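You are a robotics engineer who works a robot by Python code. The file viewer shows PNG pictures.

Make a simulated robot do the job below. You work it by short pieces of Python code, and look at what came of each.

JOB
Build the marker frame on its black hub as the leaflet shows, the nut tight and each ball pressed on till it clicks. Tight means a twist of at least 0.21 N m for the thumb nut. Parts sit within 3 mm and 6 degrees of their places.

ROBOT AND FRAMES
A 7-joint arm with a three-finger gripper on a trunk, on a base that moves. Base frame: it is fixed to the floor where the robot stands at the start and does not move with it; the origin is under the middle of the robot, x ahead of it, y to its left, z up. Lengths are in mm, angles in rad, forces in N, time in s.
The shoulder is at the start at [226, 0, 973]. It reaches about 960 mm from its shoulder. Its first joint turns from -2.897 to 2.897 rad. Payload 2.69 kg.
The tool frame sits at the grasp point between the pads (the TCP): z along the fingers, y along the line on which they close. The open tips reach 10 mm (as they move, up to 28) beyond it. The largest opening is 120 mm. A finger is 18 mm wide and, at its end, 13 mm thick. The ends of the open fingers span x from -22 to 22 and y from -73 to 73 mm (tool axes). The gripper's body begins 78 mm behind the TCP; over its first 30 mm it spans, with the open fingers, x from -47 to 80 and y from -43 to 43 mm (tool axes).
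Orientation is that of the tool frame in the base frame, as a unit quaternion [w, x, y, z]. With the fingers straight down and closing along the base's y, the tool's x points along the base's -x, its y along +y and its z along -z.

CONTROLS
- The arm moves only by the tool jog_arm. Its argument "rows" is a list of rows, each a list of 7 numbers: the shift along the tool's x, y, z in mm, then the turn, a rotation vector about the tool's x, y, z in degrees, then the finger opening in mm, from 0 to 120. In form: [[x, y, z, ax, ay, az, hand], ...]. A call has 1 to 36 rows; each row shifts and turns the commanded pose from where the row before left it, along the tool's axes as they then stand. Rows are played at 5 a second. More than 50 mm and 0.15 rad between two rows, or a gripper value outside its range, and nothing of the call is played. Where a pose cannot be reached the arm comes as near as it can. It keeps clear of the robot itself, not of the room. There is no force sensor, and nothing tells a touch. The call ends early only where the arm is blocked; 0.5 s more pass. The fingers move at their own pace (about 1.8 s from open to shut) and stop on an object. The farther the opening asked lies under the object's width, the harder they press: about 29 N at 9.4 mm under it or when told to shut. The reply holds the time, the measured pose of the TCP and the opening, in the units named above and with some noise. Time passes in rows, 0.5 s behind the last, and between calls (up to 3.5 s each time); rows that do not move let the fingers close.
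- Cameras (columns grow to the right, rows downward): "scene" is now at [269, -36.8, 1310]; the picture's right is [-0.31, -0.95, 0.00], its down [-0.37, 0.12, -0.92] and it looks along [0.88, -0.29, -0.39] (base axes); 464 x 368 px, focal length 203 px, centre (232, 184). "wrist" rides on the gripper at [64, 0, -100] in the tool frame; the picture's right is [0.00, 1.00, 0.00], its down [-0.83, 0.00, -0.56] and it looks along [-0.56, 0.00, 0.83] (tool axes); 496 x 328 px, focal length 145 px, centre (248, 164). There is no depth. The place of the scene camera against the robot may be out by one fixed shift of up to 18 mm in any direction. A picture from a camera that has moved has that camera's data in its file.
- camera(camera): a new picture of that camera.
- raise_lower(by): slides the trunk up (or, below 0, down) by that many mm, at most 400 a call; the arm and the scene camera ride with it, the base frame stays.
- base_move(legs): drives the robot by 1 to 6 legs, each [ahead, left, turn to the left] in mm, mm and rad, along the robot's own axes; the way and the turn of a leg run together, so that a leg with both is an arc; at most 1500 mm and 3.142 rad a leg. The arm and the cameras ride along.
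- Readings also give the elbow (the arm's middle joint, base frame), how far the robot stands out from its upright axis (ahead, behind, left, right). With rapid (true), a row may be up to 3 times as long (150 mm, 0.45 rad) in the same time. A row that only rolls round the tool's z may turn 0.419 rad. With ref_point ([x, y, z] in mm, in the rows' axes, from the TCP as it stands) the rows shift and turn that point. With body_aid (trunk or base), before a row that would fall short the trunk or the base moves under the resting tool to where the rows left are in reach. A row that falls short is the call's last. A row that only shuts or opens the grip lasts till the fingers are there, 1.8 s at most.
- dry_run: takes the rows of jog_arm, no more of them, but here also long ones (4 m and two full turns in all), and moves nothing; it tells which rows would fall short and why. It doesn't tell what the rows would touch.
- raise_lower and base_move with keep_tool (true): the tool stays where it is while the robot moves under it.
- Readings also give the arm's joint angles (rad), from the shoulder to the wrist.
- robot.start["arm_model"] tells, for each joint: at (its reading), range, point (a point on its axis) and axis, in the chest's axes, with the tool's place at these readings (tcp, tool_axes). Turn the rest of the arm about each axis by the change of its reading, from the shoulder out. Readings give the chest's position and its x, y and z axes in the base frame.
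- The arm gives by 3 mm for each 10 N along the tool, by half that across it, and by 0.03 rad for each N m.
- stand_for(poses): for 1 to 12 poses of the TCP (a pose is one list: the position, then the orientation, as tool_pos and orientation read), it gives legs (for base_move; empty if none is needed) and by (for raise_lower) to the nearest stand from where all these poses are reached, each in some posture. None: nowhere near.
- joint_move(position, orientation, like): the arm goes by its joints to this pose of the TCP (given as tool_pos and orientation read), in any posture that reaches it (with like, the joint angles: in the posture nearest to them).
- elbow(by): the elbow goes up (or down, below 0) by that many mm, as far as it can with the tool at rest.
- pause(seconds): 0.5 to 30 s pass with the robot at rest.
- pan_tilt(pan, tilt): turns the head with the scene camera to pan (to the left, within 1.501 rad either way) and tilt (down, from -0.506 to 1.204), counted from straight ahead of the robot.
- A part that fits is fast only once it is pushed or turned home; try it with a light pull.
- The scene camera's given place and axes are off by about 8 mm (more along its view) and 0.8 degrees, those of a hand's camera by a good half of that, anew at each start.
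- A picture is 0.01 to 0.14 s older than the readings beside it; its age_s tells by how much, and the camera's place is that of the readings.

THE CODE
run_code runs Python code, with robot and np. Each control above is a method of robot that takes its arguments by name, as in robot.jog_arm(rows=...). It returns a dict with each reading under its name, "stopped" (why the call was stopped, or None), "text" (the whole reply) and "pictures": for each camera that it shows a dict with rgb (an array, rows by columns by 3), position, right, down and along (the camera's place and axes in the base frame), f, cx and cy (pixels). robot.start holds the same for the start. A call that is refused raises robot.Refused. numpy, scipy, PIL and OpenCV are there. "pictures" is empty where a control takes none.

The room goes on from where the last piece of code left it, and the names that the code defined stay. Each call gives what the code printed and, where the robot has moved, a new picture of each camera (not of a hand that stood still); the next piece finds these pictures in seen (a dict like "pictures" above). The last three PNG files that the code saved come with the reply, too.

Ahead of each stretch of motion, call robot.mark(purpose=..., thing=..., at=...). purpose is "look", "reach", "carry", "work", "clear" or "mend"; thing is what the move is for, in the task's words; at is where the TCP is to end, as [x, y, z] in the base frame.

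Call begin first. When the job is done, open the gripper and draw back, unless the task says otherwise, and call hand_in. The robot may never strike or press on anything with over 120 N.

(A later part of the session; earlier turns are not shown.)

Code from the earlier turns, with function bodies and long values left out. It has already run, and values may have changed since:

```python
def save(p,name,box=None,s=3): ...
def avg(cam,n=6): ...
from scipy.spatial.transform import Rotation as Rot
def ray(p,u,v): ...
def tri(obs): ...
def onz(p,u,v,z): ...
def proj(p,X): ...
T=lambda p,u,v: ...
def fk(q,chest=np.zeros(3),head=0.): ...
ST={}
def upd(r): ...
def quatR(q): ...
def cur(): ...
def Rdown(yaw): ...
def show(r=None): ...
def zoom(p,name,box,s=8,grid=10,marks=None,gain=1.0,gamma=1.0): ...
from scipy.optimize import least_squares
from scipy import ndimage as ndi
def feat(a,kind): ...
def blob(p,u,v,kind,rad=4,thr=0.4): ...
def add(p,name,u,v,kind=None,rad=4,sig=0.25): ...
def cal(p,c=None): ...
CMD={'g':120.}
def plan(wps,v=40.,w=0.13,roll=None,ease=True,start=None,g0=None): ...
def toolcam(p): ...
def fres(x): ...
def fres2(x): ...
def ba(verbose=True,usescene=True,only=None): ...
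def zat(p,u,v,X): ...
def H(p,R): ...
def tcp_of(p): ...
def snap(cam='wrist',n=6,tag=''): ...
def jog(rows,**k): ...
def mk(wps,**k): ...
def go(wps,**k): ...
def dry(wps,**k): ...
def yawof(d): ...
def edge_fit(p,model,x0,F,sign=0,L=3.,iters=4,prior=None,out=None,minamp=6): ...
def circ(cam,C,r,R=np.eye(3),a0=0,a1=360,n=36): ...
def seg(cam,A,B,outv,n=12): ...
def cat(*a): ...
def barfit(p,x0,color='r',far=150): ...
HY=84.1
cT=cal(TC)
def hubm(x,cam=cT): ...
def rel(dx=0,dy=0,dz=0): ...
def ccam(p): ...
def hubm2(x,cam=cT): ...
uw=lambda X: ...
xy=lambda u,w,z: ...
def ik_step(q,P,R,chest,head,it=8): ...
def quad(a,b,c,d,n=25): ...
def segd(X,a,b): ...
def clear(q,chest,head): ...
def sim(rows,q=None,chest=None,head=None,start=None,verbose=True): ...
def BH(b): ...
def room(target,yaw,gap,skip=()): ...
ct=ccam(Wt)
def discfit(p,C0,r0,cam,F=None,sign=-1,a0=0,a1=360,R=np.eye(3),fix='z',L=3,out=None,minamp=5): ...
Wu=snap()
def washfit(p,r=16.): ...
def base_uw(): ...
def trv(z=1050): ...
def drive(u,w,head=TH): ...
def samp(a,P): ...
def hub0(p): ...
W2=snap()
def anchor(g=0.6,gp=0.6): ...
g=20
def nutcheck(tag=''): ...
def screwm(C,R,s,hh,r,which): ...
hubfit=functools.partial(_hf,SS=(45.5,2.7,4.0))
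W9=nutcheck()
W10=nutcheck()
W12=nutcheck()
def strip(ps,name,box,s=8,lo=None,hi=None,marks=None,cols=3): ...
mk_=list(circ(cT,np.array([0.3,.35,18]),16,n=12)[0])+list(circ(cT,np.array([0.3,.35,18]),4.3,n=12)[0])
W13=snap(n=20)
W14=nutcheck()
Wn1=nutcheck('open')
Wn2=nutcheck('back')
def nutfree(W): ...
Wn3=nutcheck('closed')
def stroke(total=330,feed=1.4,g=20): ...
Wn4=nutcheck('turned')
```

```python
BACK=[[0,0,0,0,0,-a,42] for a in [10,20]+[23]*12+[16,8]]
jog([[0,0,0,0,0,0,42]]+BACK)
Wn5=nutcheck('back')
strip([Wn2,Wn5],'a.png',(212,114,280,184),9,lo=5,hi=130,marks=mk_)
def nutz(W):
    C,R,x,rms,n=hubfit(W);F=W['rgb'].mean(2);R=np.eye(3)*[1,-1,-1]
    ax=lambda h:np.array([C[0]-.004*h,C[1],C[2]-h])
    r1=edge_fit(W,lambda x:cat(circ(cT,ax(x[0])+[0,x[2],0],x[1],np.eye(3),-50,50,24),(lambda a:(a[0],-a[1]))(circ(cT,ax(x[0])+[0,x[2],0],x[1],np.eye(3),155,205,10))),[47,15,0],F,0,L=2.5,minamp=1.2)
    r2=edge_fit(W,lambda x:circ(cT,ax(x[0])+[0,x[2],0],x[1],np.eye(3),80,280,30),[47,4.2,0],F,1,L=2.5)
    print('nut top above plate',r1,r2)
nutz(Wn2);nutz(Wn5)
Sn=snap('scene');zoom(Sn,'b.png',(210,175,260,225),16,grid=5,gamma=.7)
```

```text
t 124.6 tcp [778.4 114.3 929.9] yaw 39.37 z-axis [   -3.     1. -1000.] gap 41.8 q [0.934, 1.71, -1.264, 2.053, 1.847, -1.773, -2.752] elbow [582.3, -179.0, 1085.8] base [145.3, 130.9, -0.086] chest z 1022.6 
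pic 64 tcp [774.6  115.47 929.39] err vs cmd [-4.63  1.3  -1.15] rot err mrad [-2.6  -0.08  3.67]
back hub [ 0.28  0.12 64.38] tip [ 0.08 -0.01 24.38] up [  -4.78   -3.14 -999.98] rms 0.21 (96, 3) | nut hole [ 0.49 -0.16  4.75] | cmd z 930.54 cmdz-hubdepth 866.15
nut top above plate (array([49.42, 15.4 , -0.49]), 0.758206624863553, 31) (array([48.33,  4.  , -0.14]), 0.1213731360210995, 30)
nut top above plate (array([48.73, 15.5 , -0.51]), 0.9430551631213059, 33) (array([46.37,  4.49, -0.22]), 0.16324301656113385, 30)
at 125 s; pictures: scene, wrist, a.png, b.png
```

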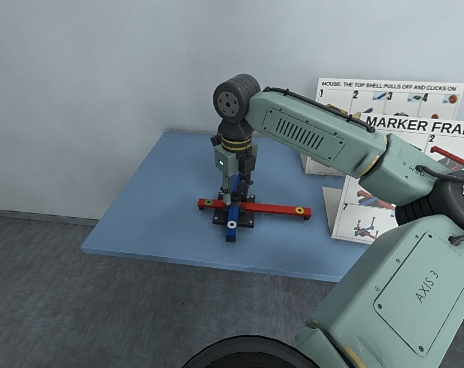

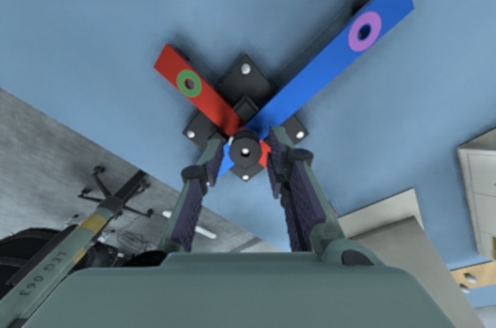

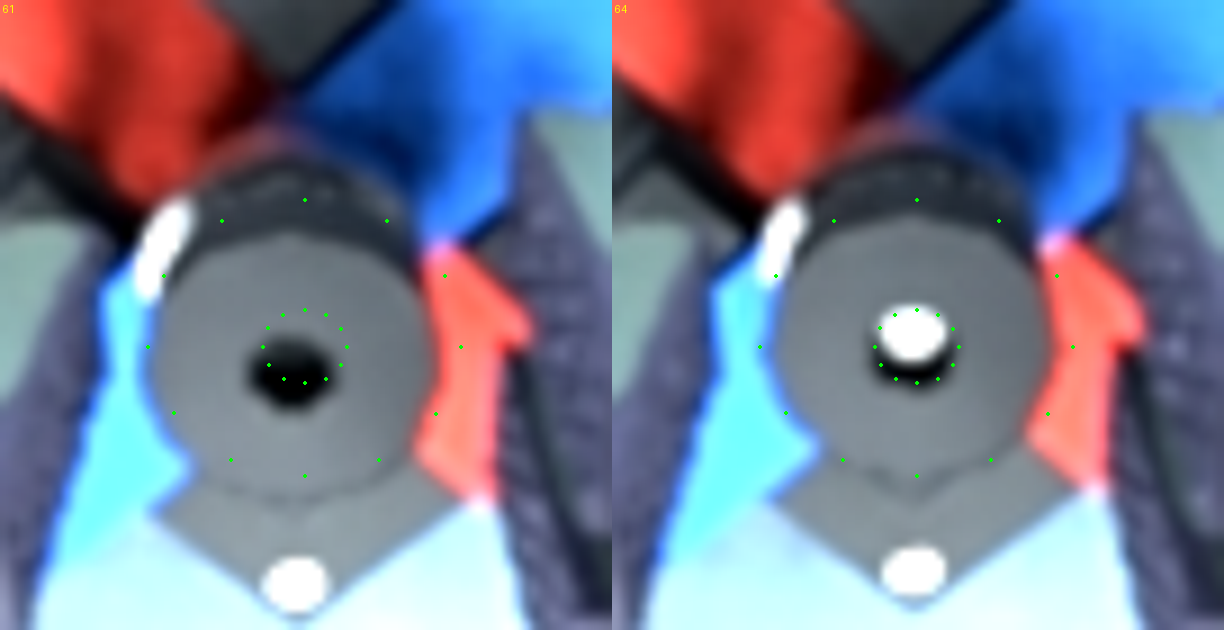

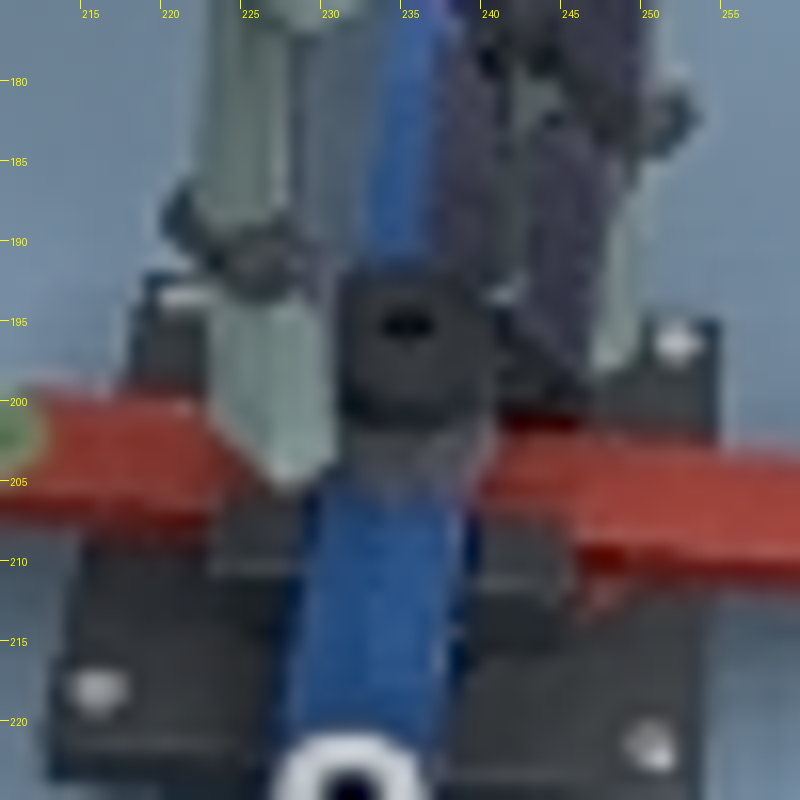

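```python
Sn=snap('scene',n=20);c=cal(Sn)
Rh=Rot.from_euler('z',HY-90,degrees=True).as_matrix()
obs={(-1,-1):blob(Sn,250.3,221.5,'bright',2.5),(-1,1):blob(Sn,216,218,'bright',2.5),(1,-1):blob(Sn,252.2,196.3,'bright',2)}
s=least_squares(lambda x:np.ravel([proj(c,np.r_[x,865]+Rh@[45.5*a,45.5*b,2.7])-uv for (a,b),uv in obs.items()]),[778,114]);HC=np.r_[s.x,865];print(HC,s.fun)
for h in(20,26,28,30,32,34,36,44,46,48,50): print(h,proj(c,HC+[0,0,h]),proj(c,HC+[-15.2,0,h]),proj(c,HC+[-16.2,0,h]))
print(np.round(Sn['rgb'][190:210,234:236].mean(1)).astype(int).tolist())
```

```text
[775.42 114.54 865.  ] [-0.3  -0.52  0.22  0.43  0.09  0.18]
20 [235.39 202.73] [235.39 207.  ] [235.39 207.28]
26 [235.42 201.25] [235.42 205.52] [235.42 205.8 ]
28 [235.43 200.75] [235.43 205.02] [235.43 205.3 ]
30 [235.44 200.25] [235.44 204.52] [235.44 204.8 ]
32 [235.45 199.74] [235.46 204.01] [235.46 204.3 ]
34 [235.46 199.24] [235.47 203.51] [235.47 203.79]
36 [235.47 198.73] [235.48 203.  ] [235.48 203.28]
44 [235.52 196.67] [235.52 200.93] [235.52 201.22]
46 [235.53 196.14] [235.54 200.41] [235.54 200.7 ]
48 [235.54 195.62] [235.55 199.89] [235.55 200.17]
50 [235.55 195.09] [235.56 199.36] [235.56 199.65]
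[[27, 48, 84], [17, 30, 54], [20, 26, 37], [28, 31, 36], [13, 16, 19], [2, 5, 8], [21, 24, 27], [28, 30, 34], [28, 31, 34], [26, 29, 33], [14, 17, 21], [13, 16, 21], [32, 35, 39], [34, 36, 42], [38, 41, 50], [39, 45, 62], [30, 44, 72], [22, 44, 85], [21, 50, 98], [20, 51, 102]]
at 125 s; pictures: none, as the robot has not moved
```

```python
def vedge(W,v0,v1,sign,u=(244,247)):
    a=W['rgb'].mean(2)[:,u[0]:u[1]].mean(1);vs=np.arange(v0,v1,.05);f=ndi.map_coordinates(a,[vs-.5],order=3);d=np.gradient(f)*sign;w=np.clip(d-.6*d.max(),0,None);w[np.abs(vs-vs[d.argmax()])>1.3]=0
    return (w*vs).sum()/w.sum()
def nuth(W):
    C,R,x,rms,n=hubfit(W);v=vedge(W,135,143,1)
    o,d=ray(cT,245.3,v);X=o+d*(C[0]-.2+15.3-o[0])/d[0]
    v2=vedge(W,155,161,1);o,d=ray(cT,245.3,v2);X2=o+d*(C[0]-.2-4.3-o[0])/d[0]
    print('hub',C,'nut top z %.2f / %.2f  -> above plate %.2f / %.2f'%(X[2],X2[2],C[2]-X[2],C[2]-X2[2]));return C,X[2]
nuth(Wn2);nuth(Wn3);nuth(Wn5)
gg=24
jog([[0,0,0,0,0,0,gg]]+stroke(330,1.3,gg))
Wt3=nutcheck('turned')
jog([[0,0,0,0,0,0,42]]+BACK)
Wn6=snap(n=10);nuth(Wn6)
strip([Wn5,Wt3,Wn6],'a.png',(218,120,274,180),8,lo=5,hi=130,marks=mk_)
```

```text
hub [ 0.35 -0.83 61.12] nut top z 11.85 / 13.29  -> above plate 49.27 / 47.83
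hub [-0.26  0.59 65.76] nut top z 16.41 / 17.77  -> above plate 49.35 / 47.99
hub [ 0.28  0.12 64.38] nut top z 16.35 / 18.06  -> above plate 48.03 / 46.32
t 129.2 tcp [777.2 114.2 928.2] yaw 68.65 z-axis [   -6.     1. -1000.] gap 30.9 q [0.998, 1.97, -1.422, 2.059, 1.997, -1.51, 2.925] elbow [551.9, -168.9, 1172.8] base [145.3, 130.9, -0.086] chest z 1027.7 
pic 67 tcp [774.26 114.48 928.04] err vs cmd [-4.98  0.31 -1.2 ] rot err mrad [ 1.78  0.58 -7.82]
turned hub [ 0.24  0.81 62.92] tip [-0.04  0.31 22.92] up [  -6.98  -12.46 -999.9 ] rms 0.20 (65, 2) | nut hole [0.62 0.48 4.93] | cmd z 929.24 cmdz-hubdepth 866.32
t 133.5 tcp [777.4 114.7 928.7] yaw 39.26 z-axis [   -1.     2. -1000.] gap 41.8 q [0.942, 1.735, -1.283, 2.058, 1.857, -1.742, -2.756] elbow [575.8, -177.9, 1095.5] base [145.3, 130.9, -0.086] chest z 1024.7 
pic 68 tcp [774.7  115.9  927.83] err vs cmd [-4.54  1.73 -1.41] rot err mrad [ 3.11 -2.51  2.45]
hub [ 0.32  0.75 63.61] nut top z 16.66 / 18.12  -> above plate 46.95 / 45.49
at 134 s; pictures: scene, wrist, a.png
```

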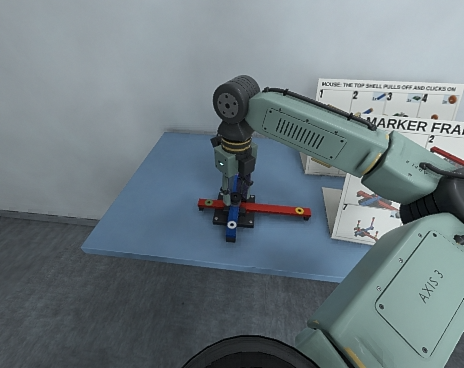

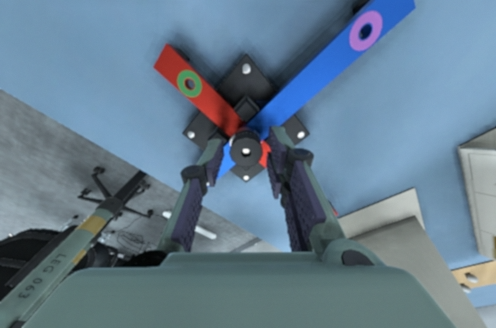

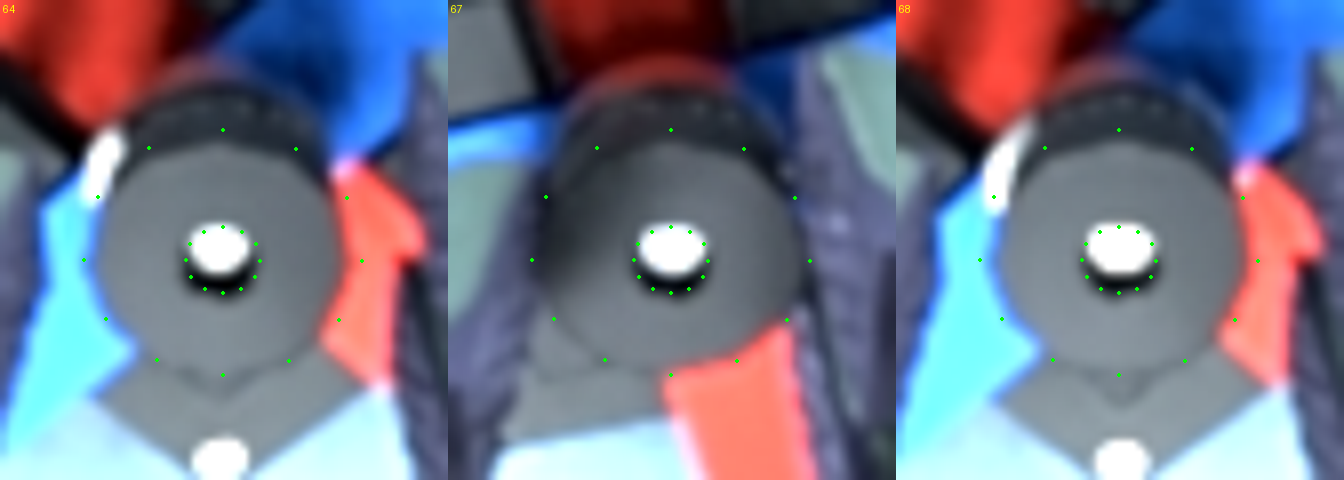

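```python
def cycle(feed=1.15,gg=24):
    jog([[0,0,0,0,0,0,gg]]+stroke(330,feed,gg))
    W=snap();C,R,x,rms,n=hubfit(W);print('  END: hub',C,'yaw dev %.2f'%x[5],'gap',ST['finger_gap'],'q7',ST['joint angles'][6])
    return W,x[5]
def back():
    jog([[0,0,0,0,0,0,42]]+BACK);W=snap(n=10);C,z=nuth(W);return W,C[2]-z
for p in(Wn1,Wn4,Wt3): print(hubfit(p)[2][5])
hprev=46.95;seq=[]
for k in range(3):
    We_,lag=cycle();Wb_,hh=back();seq+=[We_,Wb_]
    if hprev-hh<0.6: print('advance small');break
    hprev=hh
strip(seq,'a.png',(218,120,274,180),8,lo=5,hi=130,marks=mk_,cols=2)
```

```text
0.08485562871778927
0.16466544707152853
0.3409218929644708
t 138.2 tcp [775.8 115.2 927. ] yaw 69.06 z-axis [   -2.     3. -1000.] gap 31.3 q [0.995, 1.95, -1.41, 2.059, 1.983, -1.527, 2.93] elbow [552.7, -171.0, 1164.2] base [145.3, 130.9, -0.086] chest z 1025.6 
pic 69 tcp [774.76 114.26 928.43] err vs cmd [-4.47  0.09  0.34] rot err mrad [ 3.32  0.   -0.5 ]
  END: hub [-0.2   0.83 61.74] yaw dev 0.10 gap 31.3 q7 2.93
t 142.4 tcp [777.5 114.5 927.4] yaw 39.26 z-axis [   -5.     2. -1000.] gap 41.9 q [0.939, 1.709, -1.278, 2.059, 1.841, -1.761, -2.751] elbow [582.3, -181.2, 1083.2] base [145.3, 130.9, -0.086] chest z 1025.7 
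pic 70 tcp [775.04 115.54 926.97] err vs cmd [-4.2   1.37 -1.11] rot err mrad [0.91 4.43 3.22]
hub [ 0.88  0.57 61.39] nut top z 15.52 / 16.12  -> above plate 45.87 / 45.28
t 147.1 tcp [776.7 115.6 926.5] yaw 69.48 z-axis [   -1.     2. -1000.] gap 31.2 q [1.0, 1.972, -1.426, 2.065, 1.993, -1.503, 2.916] elbow [550.6, -168.9, 1170.6] base [145.3, 130.9, -0.086] chest z 1025.9 
pic 71 tcp [775.8  114.39 925.64] err vs cmd [-3.43  0.22 -1.29] rot err mrad [-0.88 -1.74  5.39]
  END: hub [-0.01  0.57 60.14] yaw dev -0.42 gap 31.2 q7 2.916
t 151.1 tcp [778.  114.  926.1] yaw 39.37 z-axis [   -2.    -1. -1000.] gap 41.9 q [0.927, 1.676, -1.26, 2.059, 1.815, -1.794, -2.744] elbow [584.8, -178.2, 1074.1] base [145.3, 130.9, -0.086] chest z 1026.0 
pic 72 tcp [775.44 116.03 927.04] err vs cmd [-3.8   1.86  0.1 ] rot err mrad [-2.84  0.74  3.99]
hub [-0.22 -0.11 61.02] nut top z 15.97 / 16.47  -> above plate 45.05 / 44.55
t 155.7 tcp [776.9 114.2 924.3] yaw 69.38 z-axis [    1.    -4. -1000.] gap 31.0 q [0.99, 1.922, -1.405, 2.068, 1.957, -1.546, 2.939] elbow [558.6, -173.3, 1154.1] base [145.3, 130.9, -0.086] chest z 1026.3 
pic 73 tcp [774.18 113.73 923.19] err vs cmd [-5.05 -0.43 -2.59] rot err mrad [-2.78 -0.4   4.07]
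  END: hub [ 0.81  0.44 58.2 ] yaw dev -0.29 gap 31.0 q7 2.939
t 160.0 tcp [778.1 114.8 923.6] yaw 39.26 z-axis [   -4.     1. -1000.] gap 42.0 q [0.934, 1.705, -1.281, 2.059, 1.834, -1.761, -2.751] elbow [579.7, -177.7, 1085.2] base [145.3, 130.9, -0.086] chest z 1025.0 
pic 74 tcp [775.12 115.97 926.05] err vs cmd [-4.11  1.8   0.26] rot err mrad [-0.48  0.9   3.9 ]
hub [-0.19  0.56 59.4 ] nut top z 13.83 / 14.69  -> above plate 45.57 / 44.71
advance small
at 160 s; pictures: scene, wrist, a.png
```

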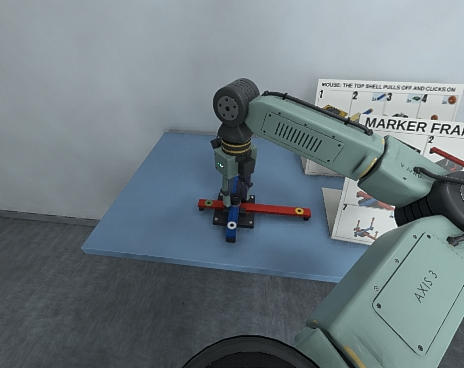

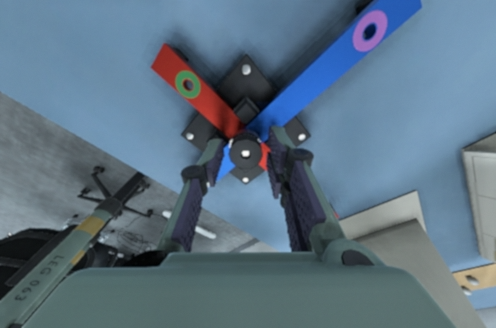

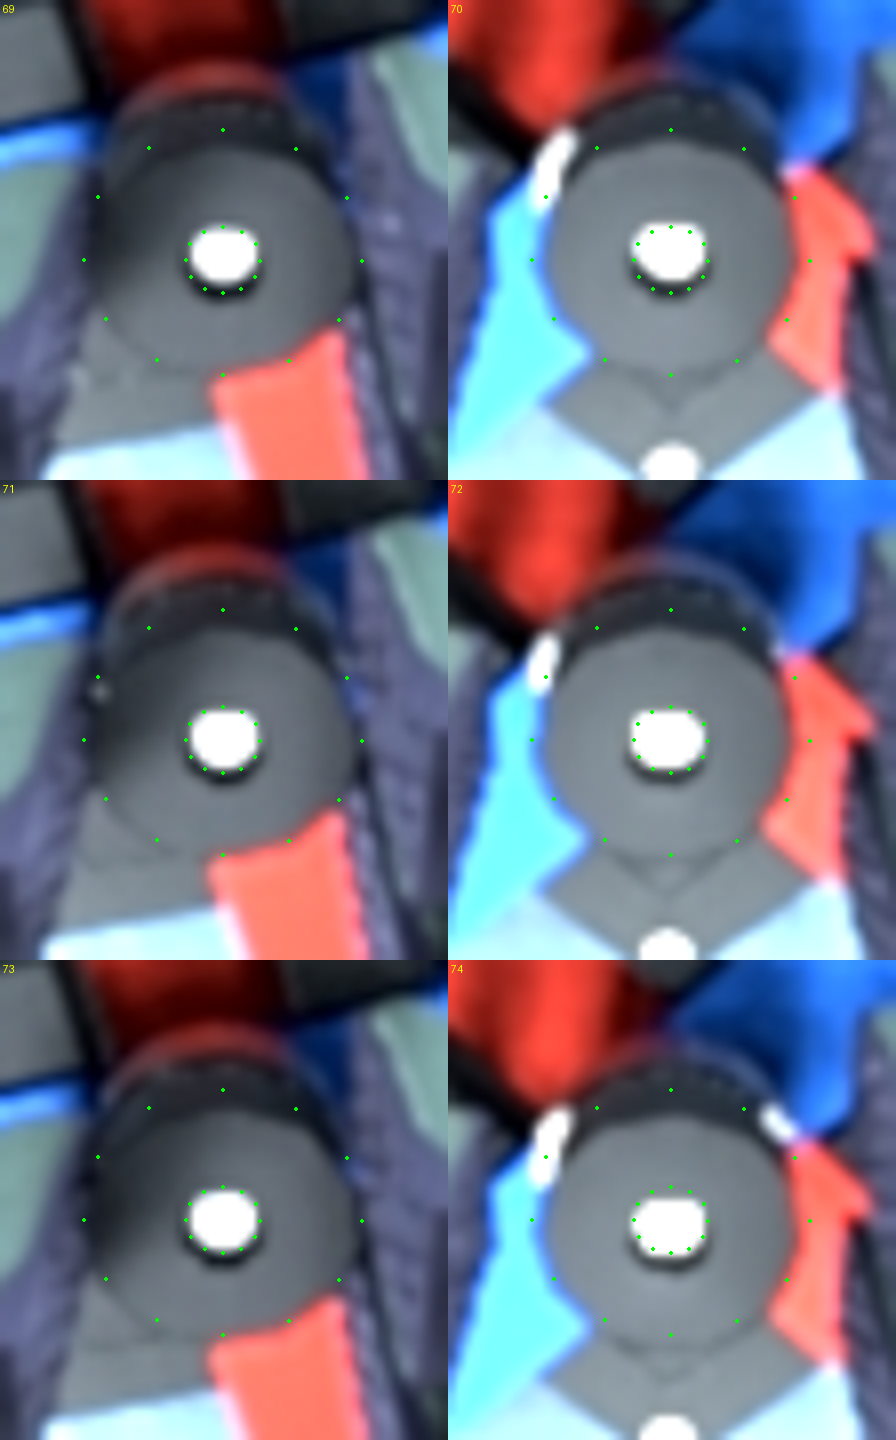

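```python
W=snap(n=25);C,R,x,rms,n=hubfit(W)
for r_,h in[(16.2,20),(16.2,26),(16.2,28),(15.3,28),(15.3,30),(15.3,33),(15.3,45.5)]: print(r_,h,proj(cT,C+[r_-.004*h,0,-h]))
print([(v,W['rgb'][v,244:247].mean(0).round().astype(int).tolist()) for v in range(125,143)])
M=[]
for r_,h in[(16.2,20),(16.2,28),(15.2,45.5)]: M+=list(circ(cT,C+[-.004*h,0,-h],r_,a0=-90,a1=91,n=13)[0])
strip([W,W],'a.png',(222,122,270,172),15,lo=0,hi=100,marks={1:M})
Sn2=snap('scene',n=25);strip([Sn,Sn2],'b.png',(220,185,252,215),22,lo=0,hi=110)
```

```text
pic 75 tcp [775.12 115.97 926.05] err vs cmd [-4.11  1.8   0.26] rot err mrad [-0.48  0.9   3.9 ]
16.2 20 [246.14 128.11]
16.2 26 [246.13 130.3 ]
16.2 28 [246.12 131.07]
15.3 28 [246.12 131.99]
15.3 30 [246.11 132.78]
15.3 33 [246.1  134.01]
15.3 45.5 [246.06 139.67]
[(125, [16, 8, 21]), (126, [19, 14, 33]), (127, [21, 19, 42]), (128, [25, 22, 46]), (129, [32, 24, 47]), (130, [37, 28, 47]), (131, [39, 31, 45]), (132, [34, 31, 41]), (133, [31, 32, 39]), (134, [31, 34, 39]), (135, [28, 32, 37]), (136, [27, 30, 35]), (137, [27, 31, 36]), (138, [29, 33, 37]), (139, [41, 46, 50]), (140, [58, 63, 68]), (141, [63, 68, 72]), (142, [62, 68, 72])]
at 160 s; pictures: a.png, b.png
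```

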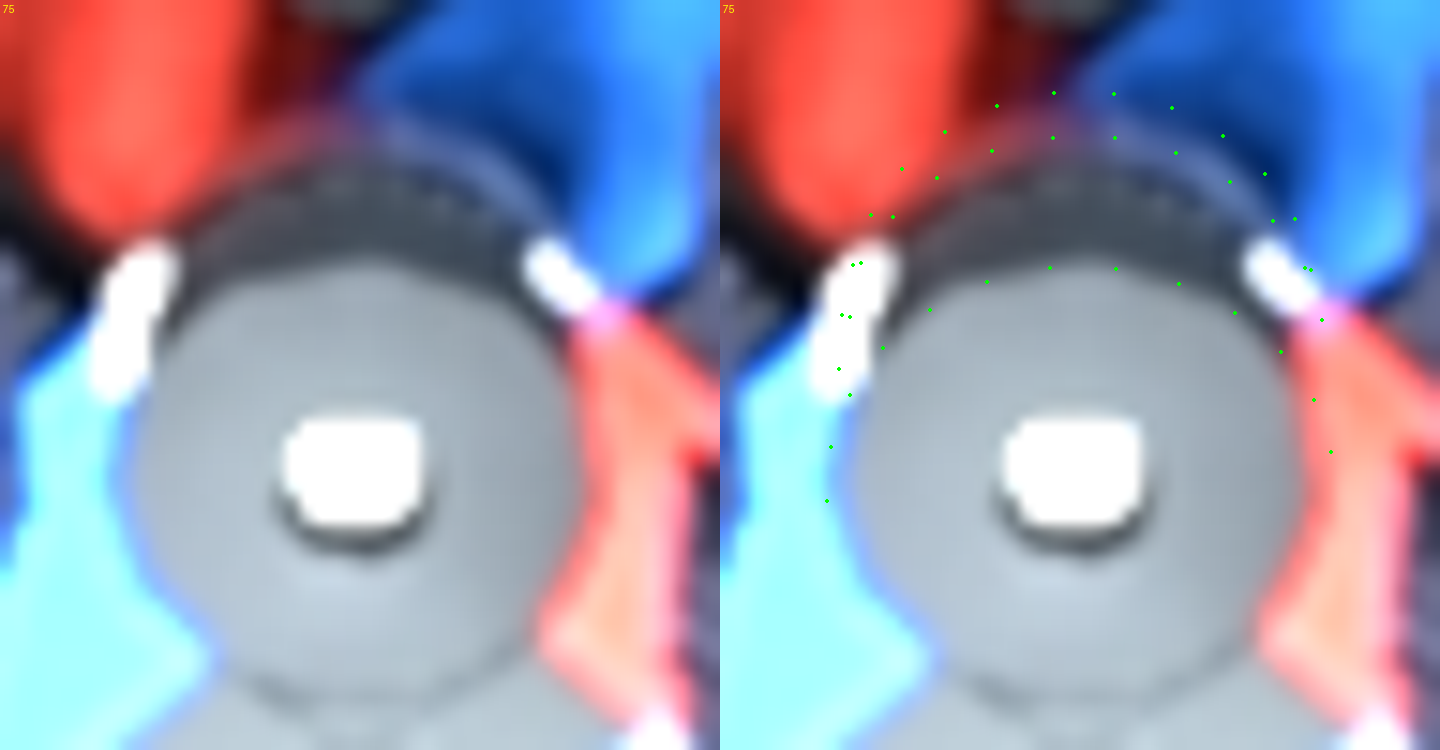

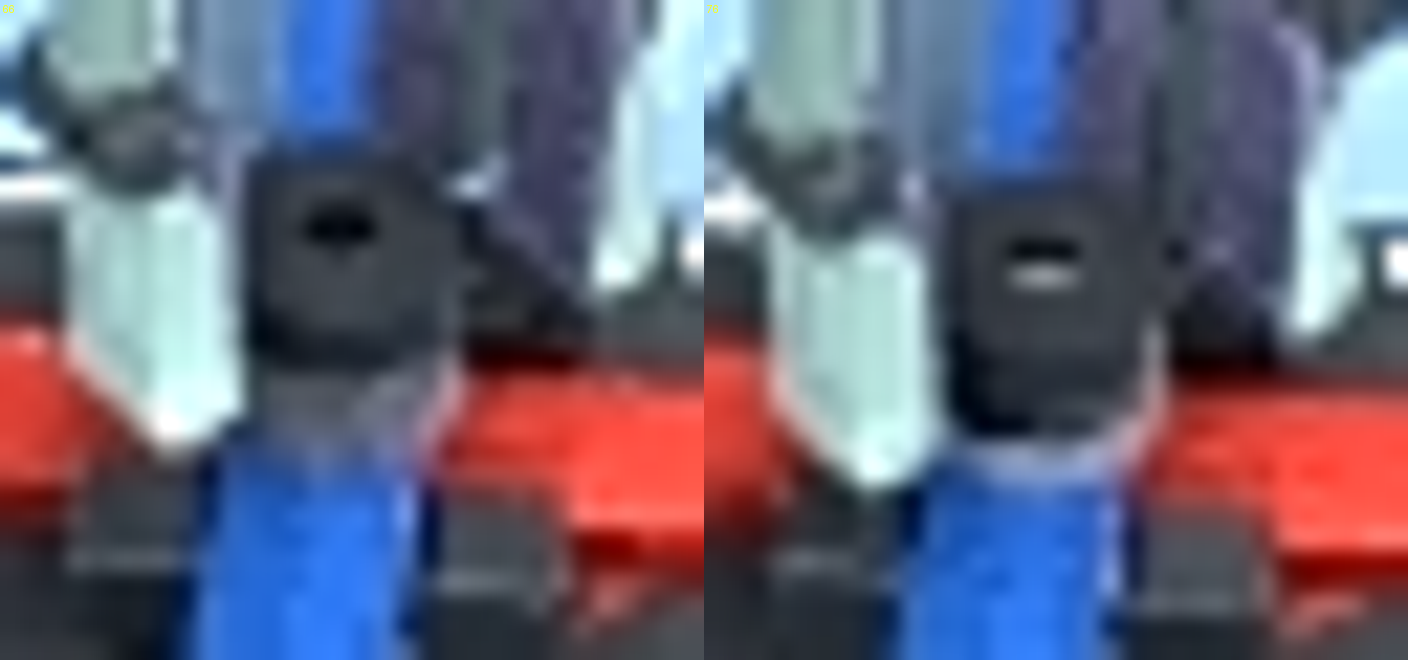

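```python
print('free lag',[round(hubfit(p)[2][5],2) for p in(W9,W12,W14,Wn2,Wn3,Wn5,Wn6,W)])
jog([[-0.3,0.3,-2.8,0,0,0,42],[0,0,0,0,0,0,10]])
Wf0=snap();f0=hubfit(Wf0);print('closed',f0[0],'dev %.2f'%f0[2][5])
jog([[0,0,0,0,0,a,10] for a in(3,4,4,4)])
Wf1=snap();f1=hubfit(Wf1);print('15deg',f1[0],'dev %.2f'%f1[2][5],f1[3:])
strip([Wf0,Wf1],'a.png',(222,122,270,172),14,lo=0,hi=110)
```

```text
free lag [np.float64(0.11), np.float64(0.02), np.float64(-0.13), np.float64(-0.18), np.float64(-0.08), np.float64(-0.26), np.float64(-0.14), np.float64(-0.3)]
t 160.8 tcp [776.5 114.4 928.2] yaw 39.15 z-axis [   -4.     1. -1000.] gap 31.3 q [0.937, 1.709, -1.274, 2.059, 1.841, -1.766, -2.749] elbow [582.3, -180.5, 1085.7] base [145.3, 130.9, -0.086] chest z 1025.0 
pic 77 tcp [773.09 114.   927.92] err vs cmd [-6.1   0.25 -0.67] rot err mrad [0.6  3.11 1.47]
closed [ 1.32  0.74 62.25] dev -0.11
t 162.0 tcp [778.5 114.6 928.7] yaw 24.71 z-axis [    3.     7. -1000.] gap 30.8 q [0.949, 1.726, -1.286, 2.065, 1.847, -1.733, -2.505] elbow [575.5, -176.9, 1090.3] base [145.3, 130.9, -0.086] chest z 1026.9 
pic 78 tcp [774.12 115.22 927.56] err vs cmd [-5.07  1.47 -1.03] rot err mrad [ 5.12 -6.79 12.3 ]
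15deg [-0.57  0.36 62.38] dev -1.02 (0.18413909471120235, (98, 3))
at 162 s; pictures: scene, wrist, a.png
```

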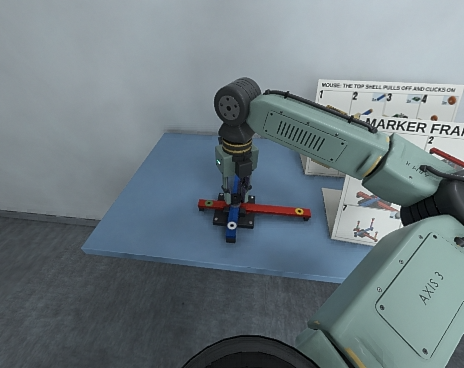

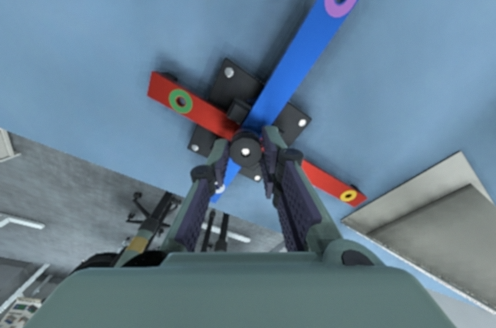

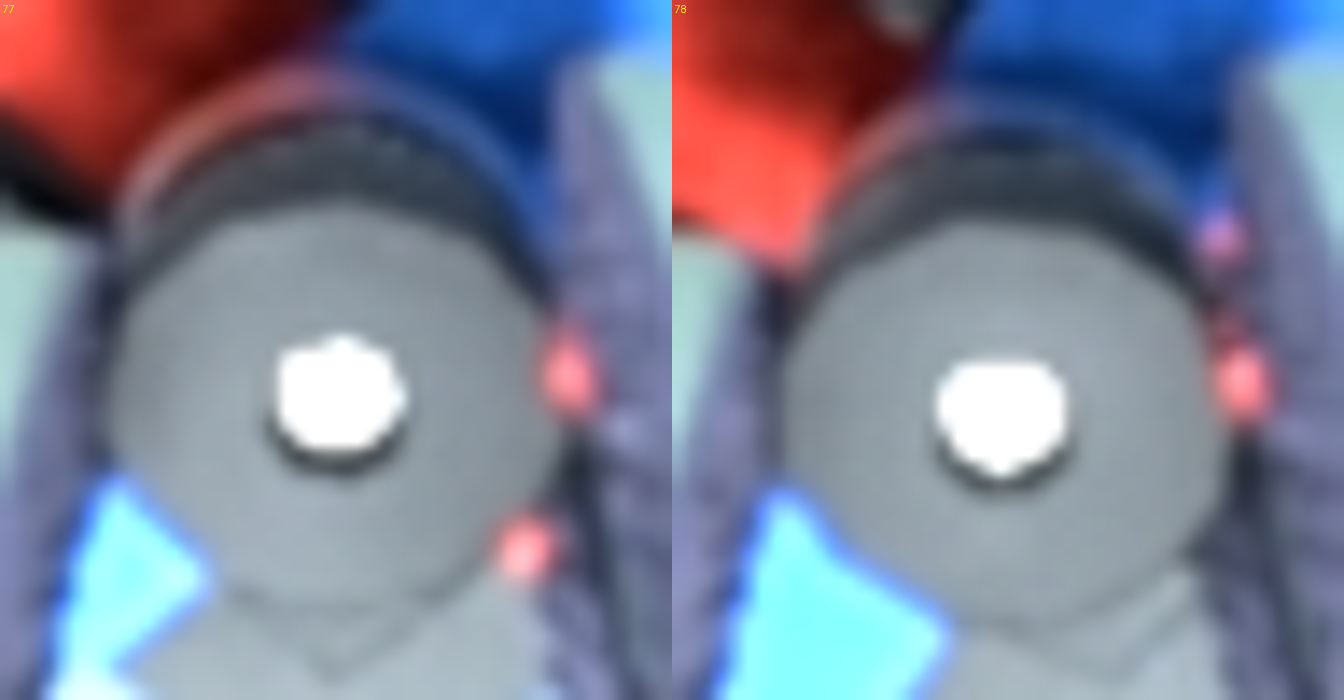

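```python
robot.mark(purpose="clear", thing="thumb nut", at=trv().tolist())
y0=yawof(CMD['R'][:,0]);print(y0)
wps=[(CMD['p']+[0,0,32],y0-8,42),(xy(700,210,1015),y0-70,42),(trv(),y0-120,32)]
rows=[[0,0,0,0,0,0,42]]+plan(wps,v=40,w=.145,start=(CMD['p'],CMD['R']),g0=42)
for r_ in rows: r_[6]=42 if r_[6]>37 else 32
sim(rows);jog(rows);anchor(.5,.5)
Wtr=snap(n=12);Str=snap('scene',n=12);zoom(Str,'a.png',(200,170,270,240),14,gamma=.7);zoom(Wtr,'b.png',(0,0,250,250),5,gamma=.7)
```

```text
24.003773486707118
sim: rows 17 clear 102 fore leaf ikerr 0.0 q [ 1.16  2.16 -0.9   2.27  2.44 -1.6  -0.21] elbow uw [ 498.47 -102.68 1246.33]
t 166.1 tcp [ 616.4  180.3 1048.9] yaw -96.00 z-axis [   -1.     1. -1000.] gap 32.2 q [1.019, 2.019, -0.874, 2.279, 2.37, -1.728, -0.068] elbow [531.3, -162.7, 1201.3] base [145.3, 130.9, -0.086] chest z 1026.4 
pic 79 tcp [ 616.15  183.9  1049.54] err vs cmd [-1.51  3.52  0.09] rot err mrad [ 0.38  3.41 -2.43]
at 166 s; pictures: scene, wrist, a.png, b.png
```

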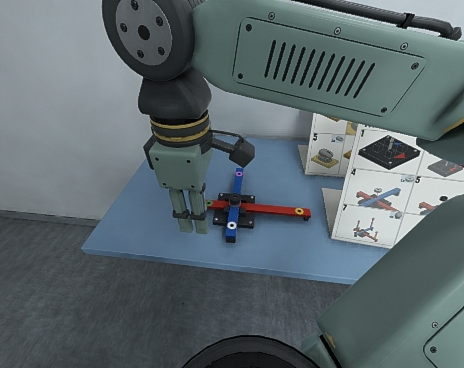

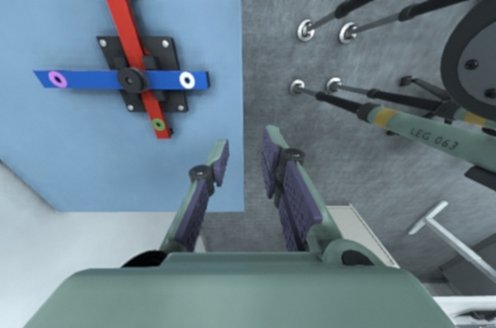

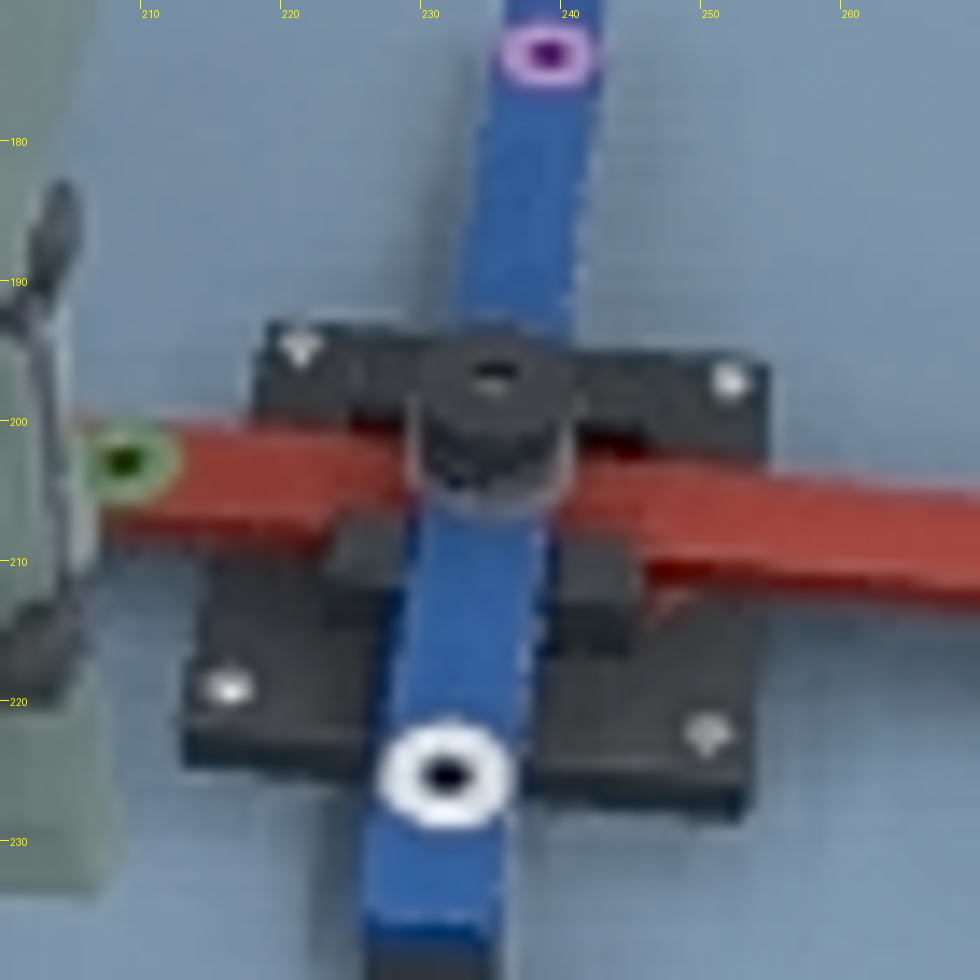

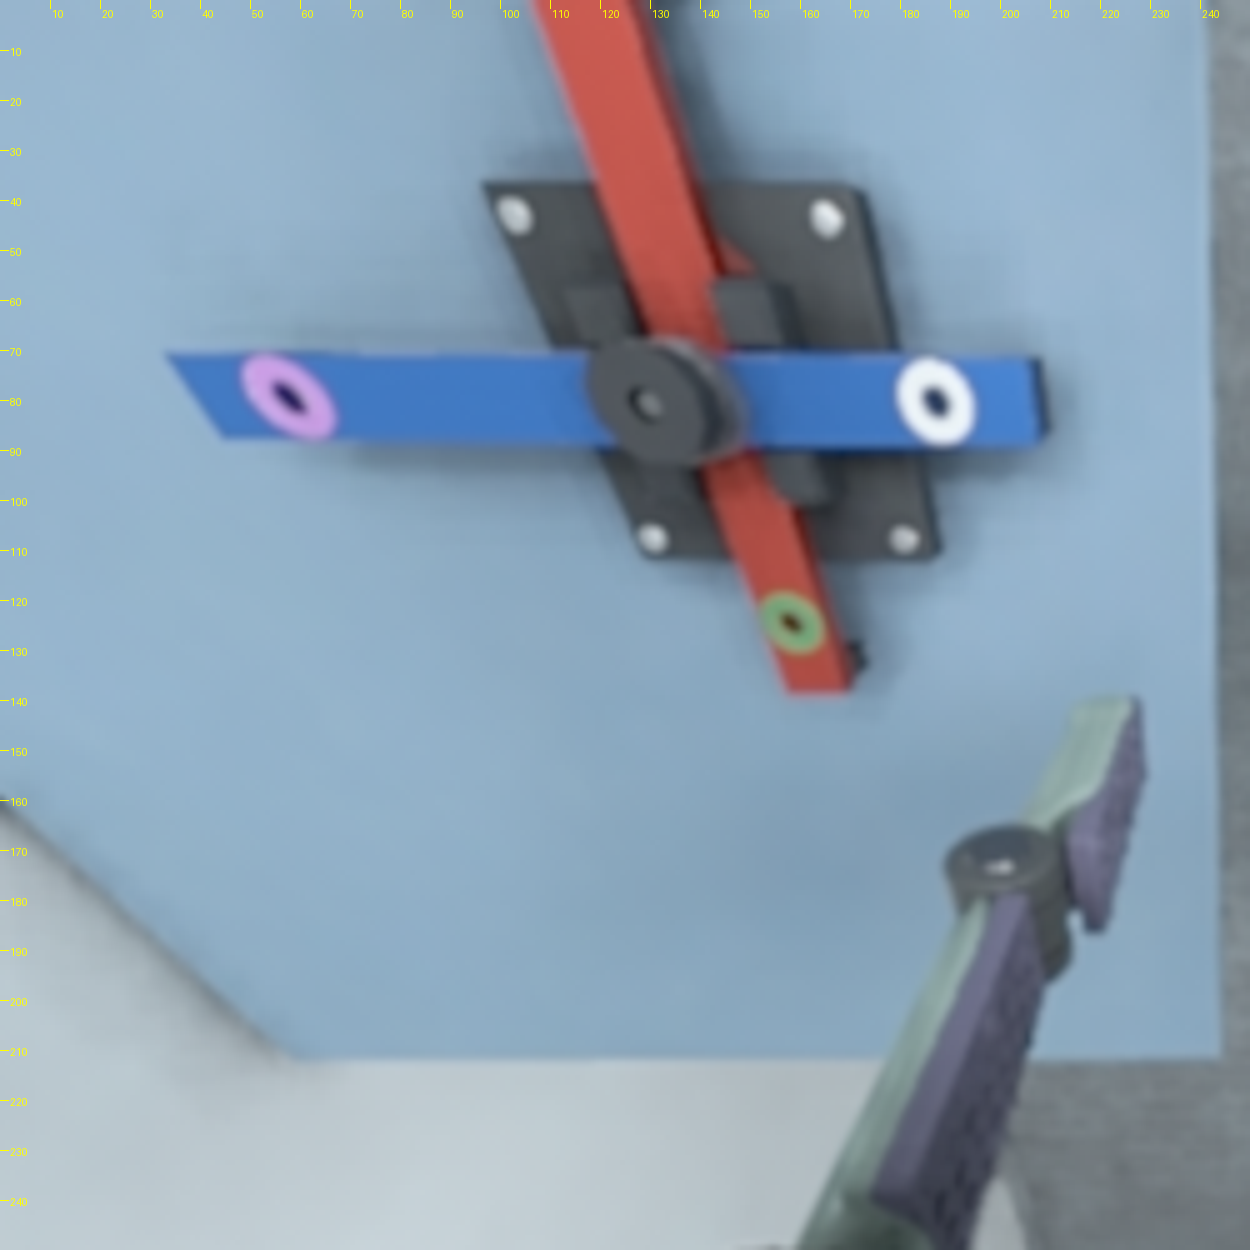

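```python
robot.mark(purpose="reach", thing="yellow post", at=[995,-735,900])
drive(198,-650);anchor(.8,.5)
Wp0=snap(n=10);Sp0=snap('scene',n=10)
zoom(Wp0,'a.png',(0,0,160,160),7,gamma=.8);zoom(Wu,'b.png',(0,60,220,250),6,gamma=.8);zoom(W2,'c.png',(130,0,300,80),7,gamma=.8)
```

```text
t 172.5 tcp [ 598.1 -622.8 1050. ] yaw -96.49 z-axis [   -1.     1. -1000.] gap 32.2 q [1.021, 2.018, -0.874, 2.278, 2.368, -1.73, -0.072] elbow [511.3, -960.9, 1202.6] base [126.8, -668.6, -0.108] chest z 1026.4 
base uw [ 194.87 -652.02    0.  ] cmd [ 598.1  -622.8  1049.45] cmd yaw -97.26
pic 81 tcp [ 598.15 -621.51 1049.43] err vs cmd [ 0.05  1.29 -0.3 ] rot err mrad [1.23 4.59 1.56]
at 173 s; pictures: scene, wrist, a.png, b.png, c.png
```

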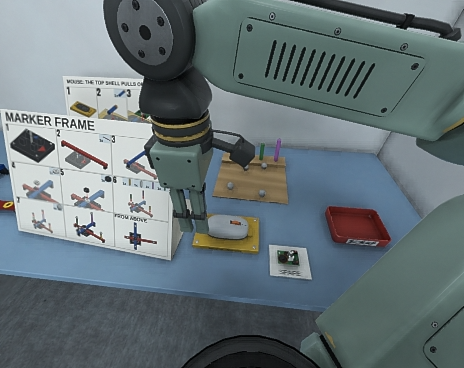

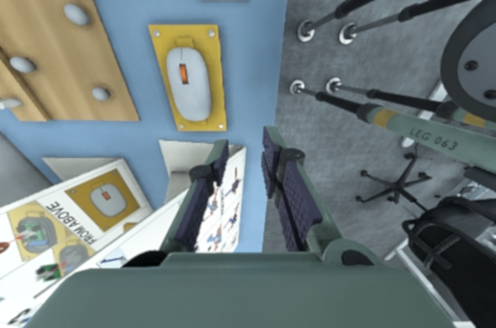

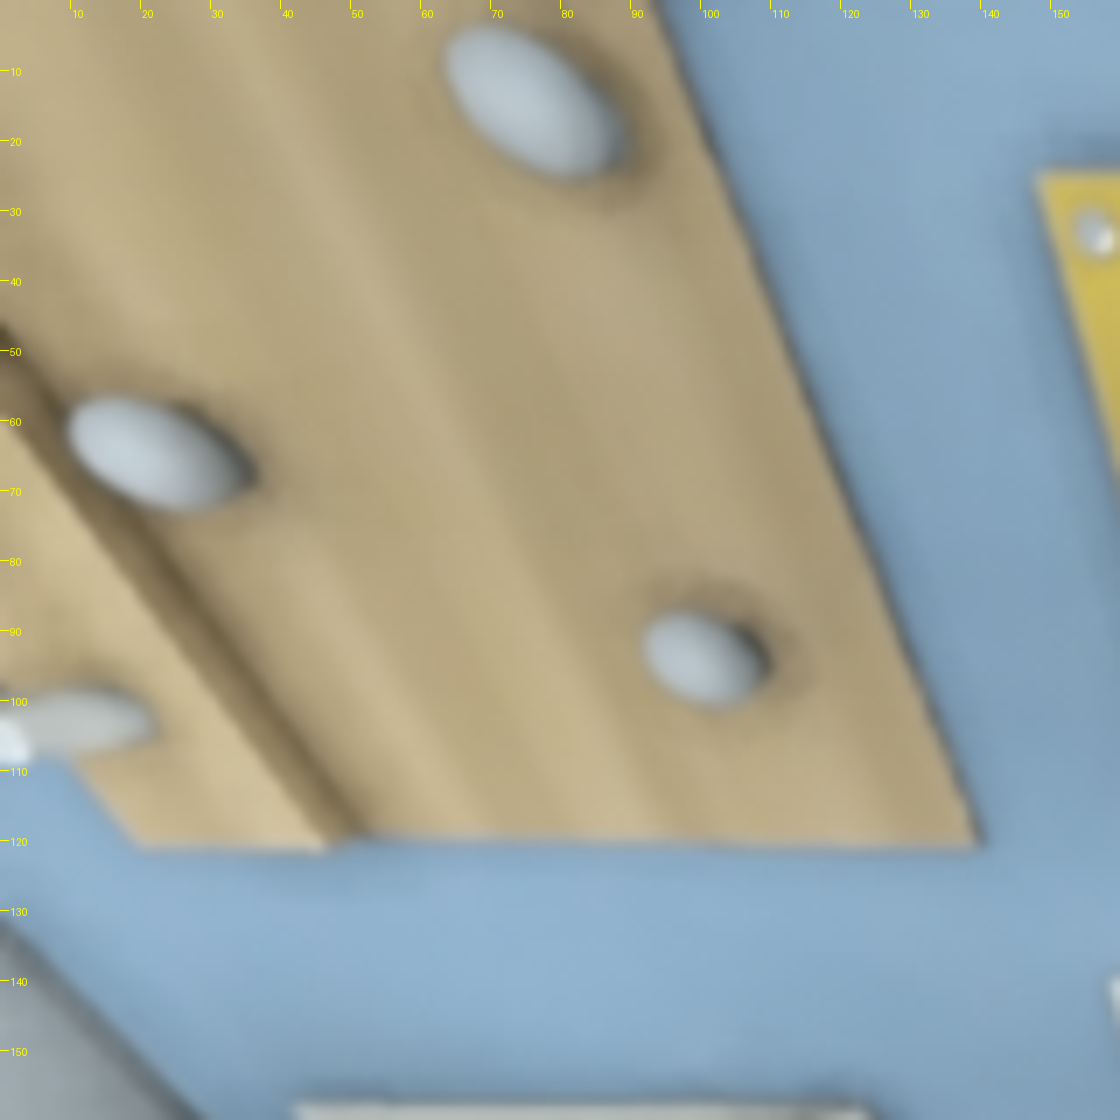

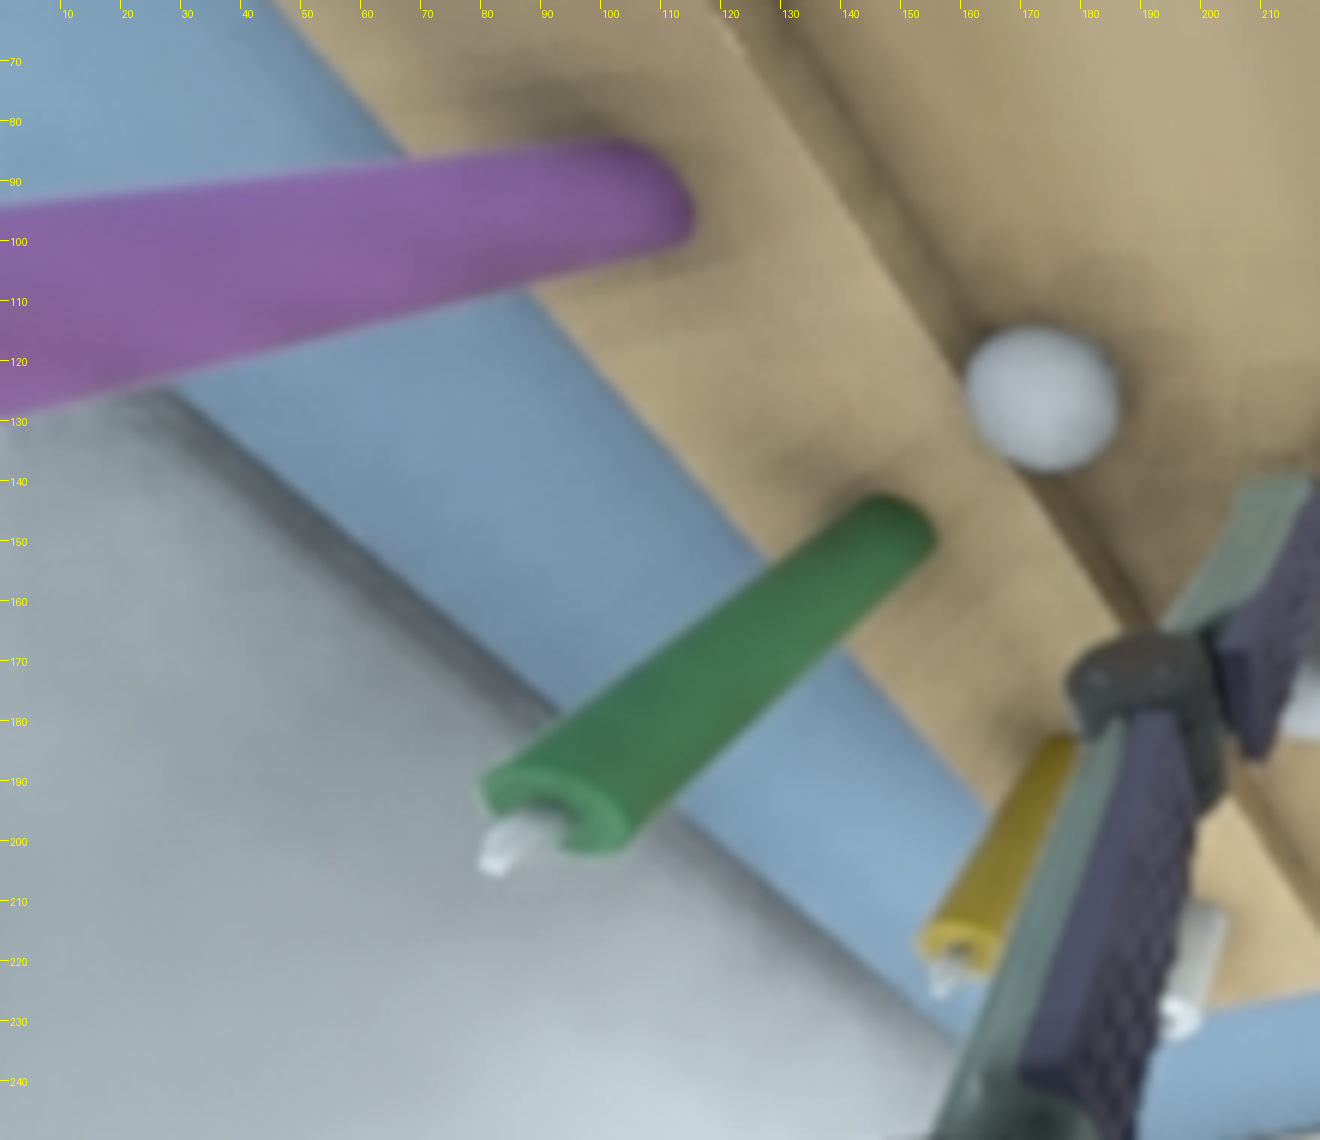

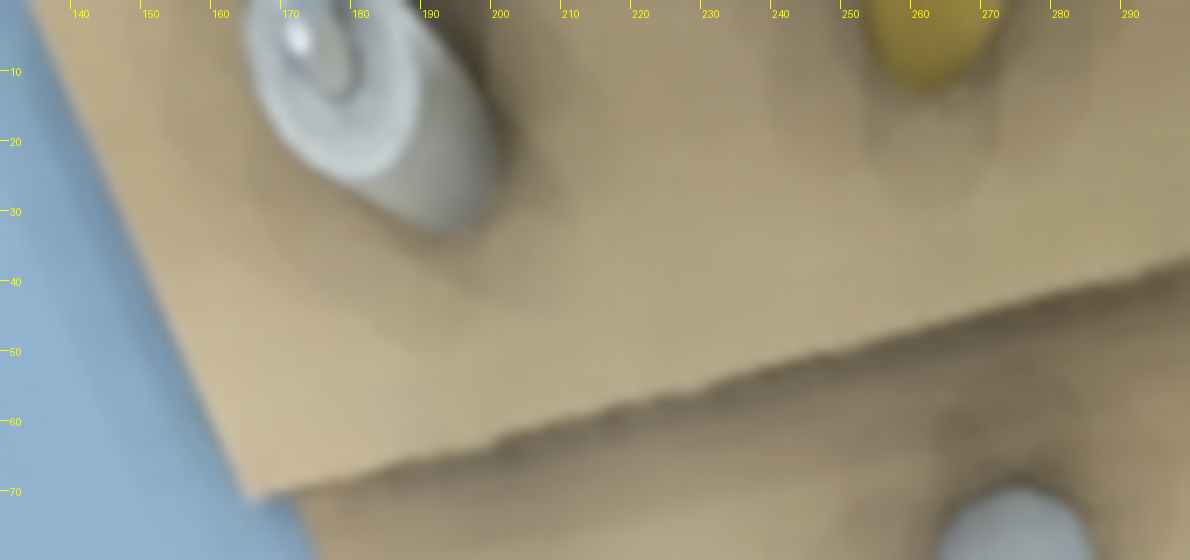

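```python
cu=ccam(Wu);c2=ccam(W2);c0_=ccam(Wp0)
print('rack corner',tri([(c2,165.5,71.5),(c0_,46.5,121.5),(ct,223.3,208.7)]))
zr=863
for n,o in [('pp',(cu,105,92.5)),('pg',(cu,147.5,149)),('py',(cu,177,187)),('pw',(c2,191,20)),('py',(c2,262.5,-2))]: X=onz(*o,zr);print(n,X,uw(X))
pg=onz(cu,147.5,149,zr);py=onz(cu,177,187,zr);pw=onz(c2,191,20,zr)
def zat2(c,u,v,X):
    o,d=ray(c,u,v);t=((np.array(X[:2])-o[:2])@d[:2])/(d[:2]@d[:2]);return o+d*t
print('green top',zat2(cu,92.5,195,pg),'pin',zat2(cu,82,204,pg),'yellow top',zat2(cu,160,217.7,py),zat2(cu,156.5,225,py),'white',zat2(c2,177.5,7,pw))
print('green dia',np.linalg.norm(onz(cu,80.3,191.5,930)-onz(cu,104.5,199.5,930)))
```

```text
rack corner (array([ 982.7 , -645.04,  865.9 ]), [0.7, 1.3, 1.4])
pp [ 984.39 -841.26  863.  ] [1065.67 -735.59  863.  ]
pg [ 992.52 -787.87  863.  ] [1068.27 -681.65  863.  ]
py [ 999.64 -734.1   863.  ] [1069.82 -627.43  863.  ]
pw [1003.41 -681.57  863.  ] [1068.17 -574.79  863.  ]
py [ 996.62 -734.94  863.  ] [1066.91 -628.58  863.  ]
green top [ 992.42 -787.26  926.61] pin [ 992.39 -787.1   934.  ] yellow top [ 999.22 -733.39  906.  ] [ 998.93 -732.91  913.63] white [1003.73 -682.05  888.17]
green dia 12.882281021280178
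at 173 s; pictures: none, as the robot has not moved
```

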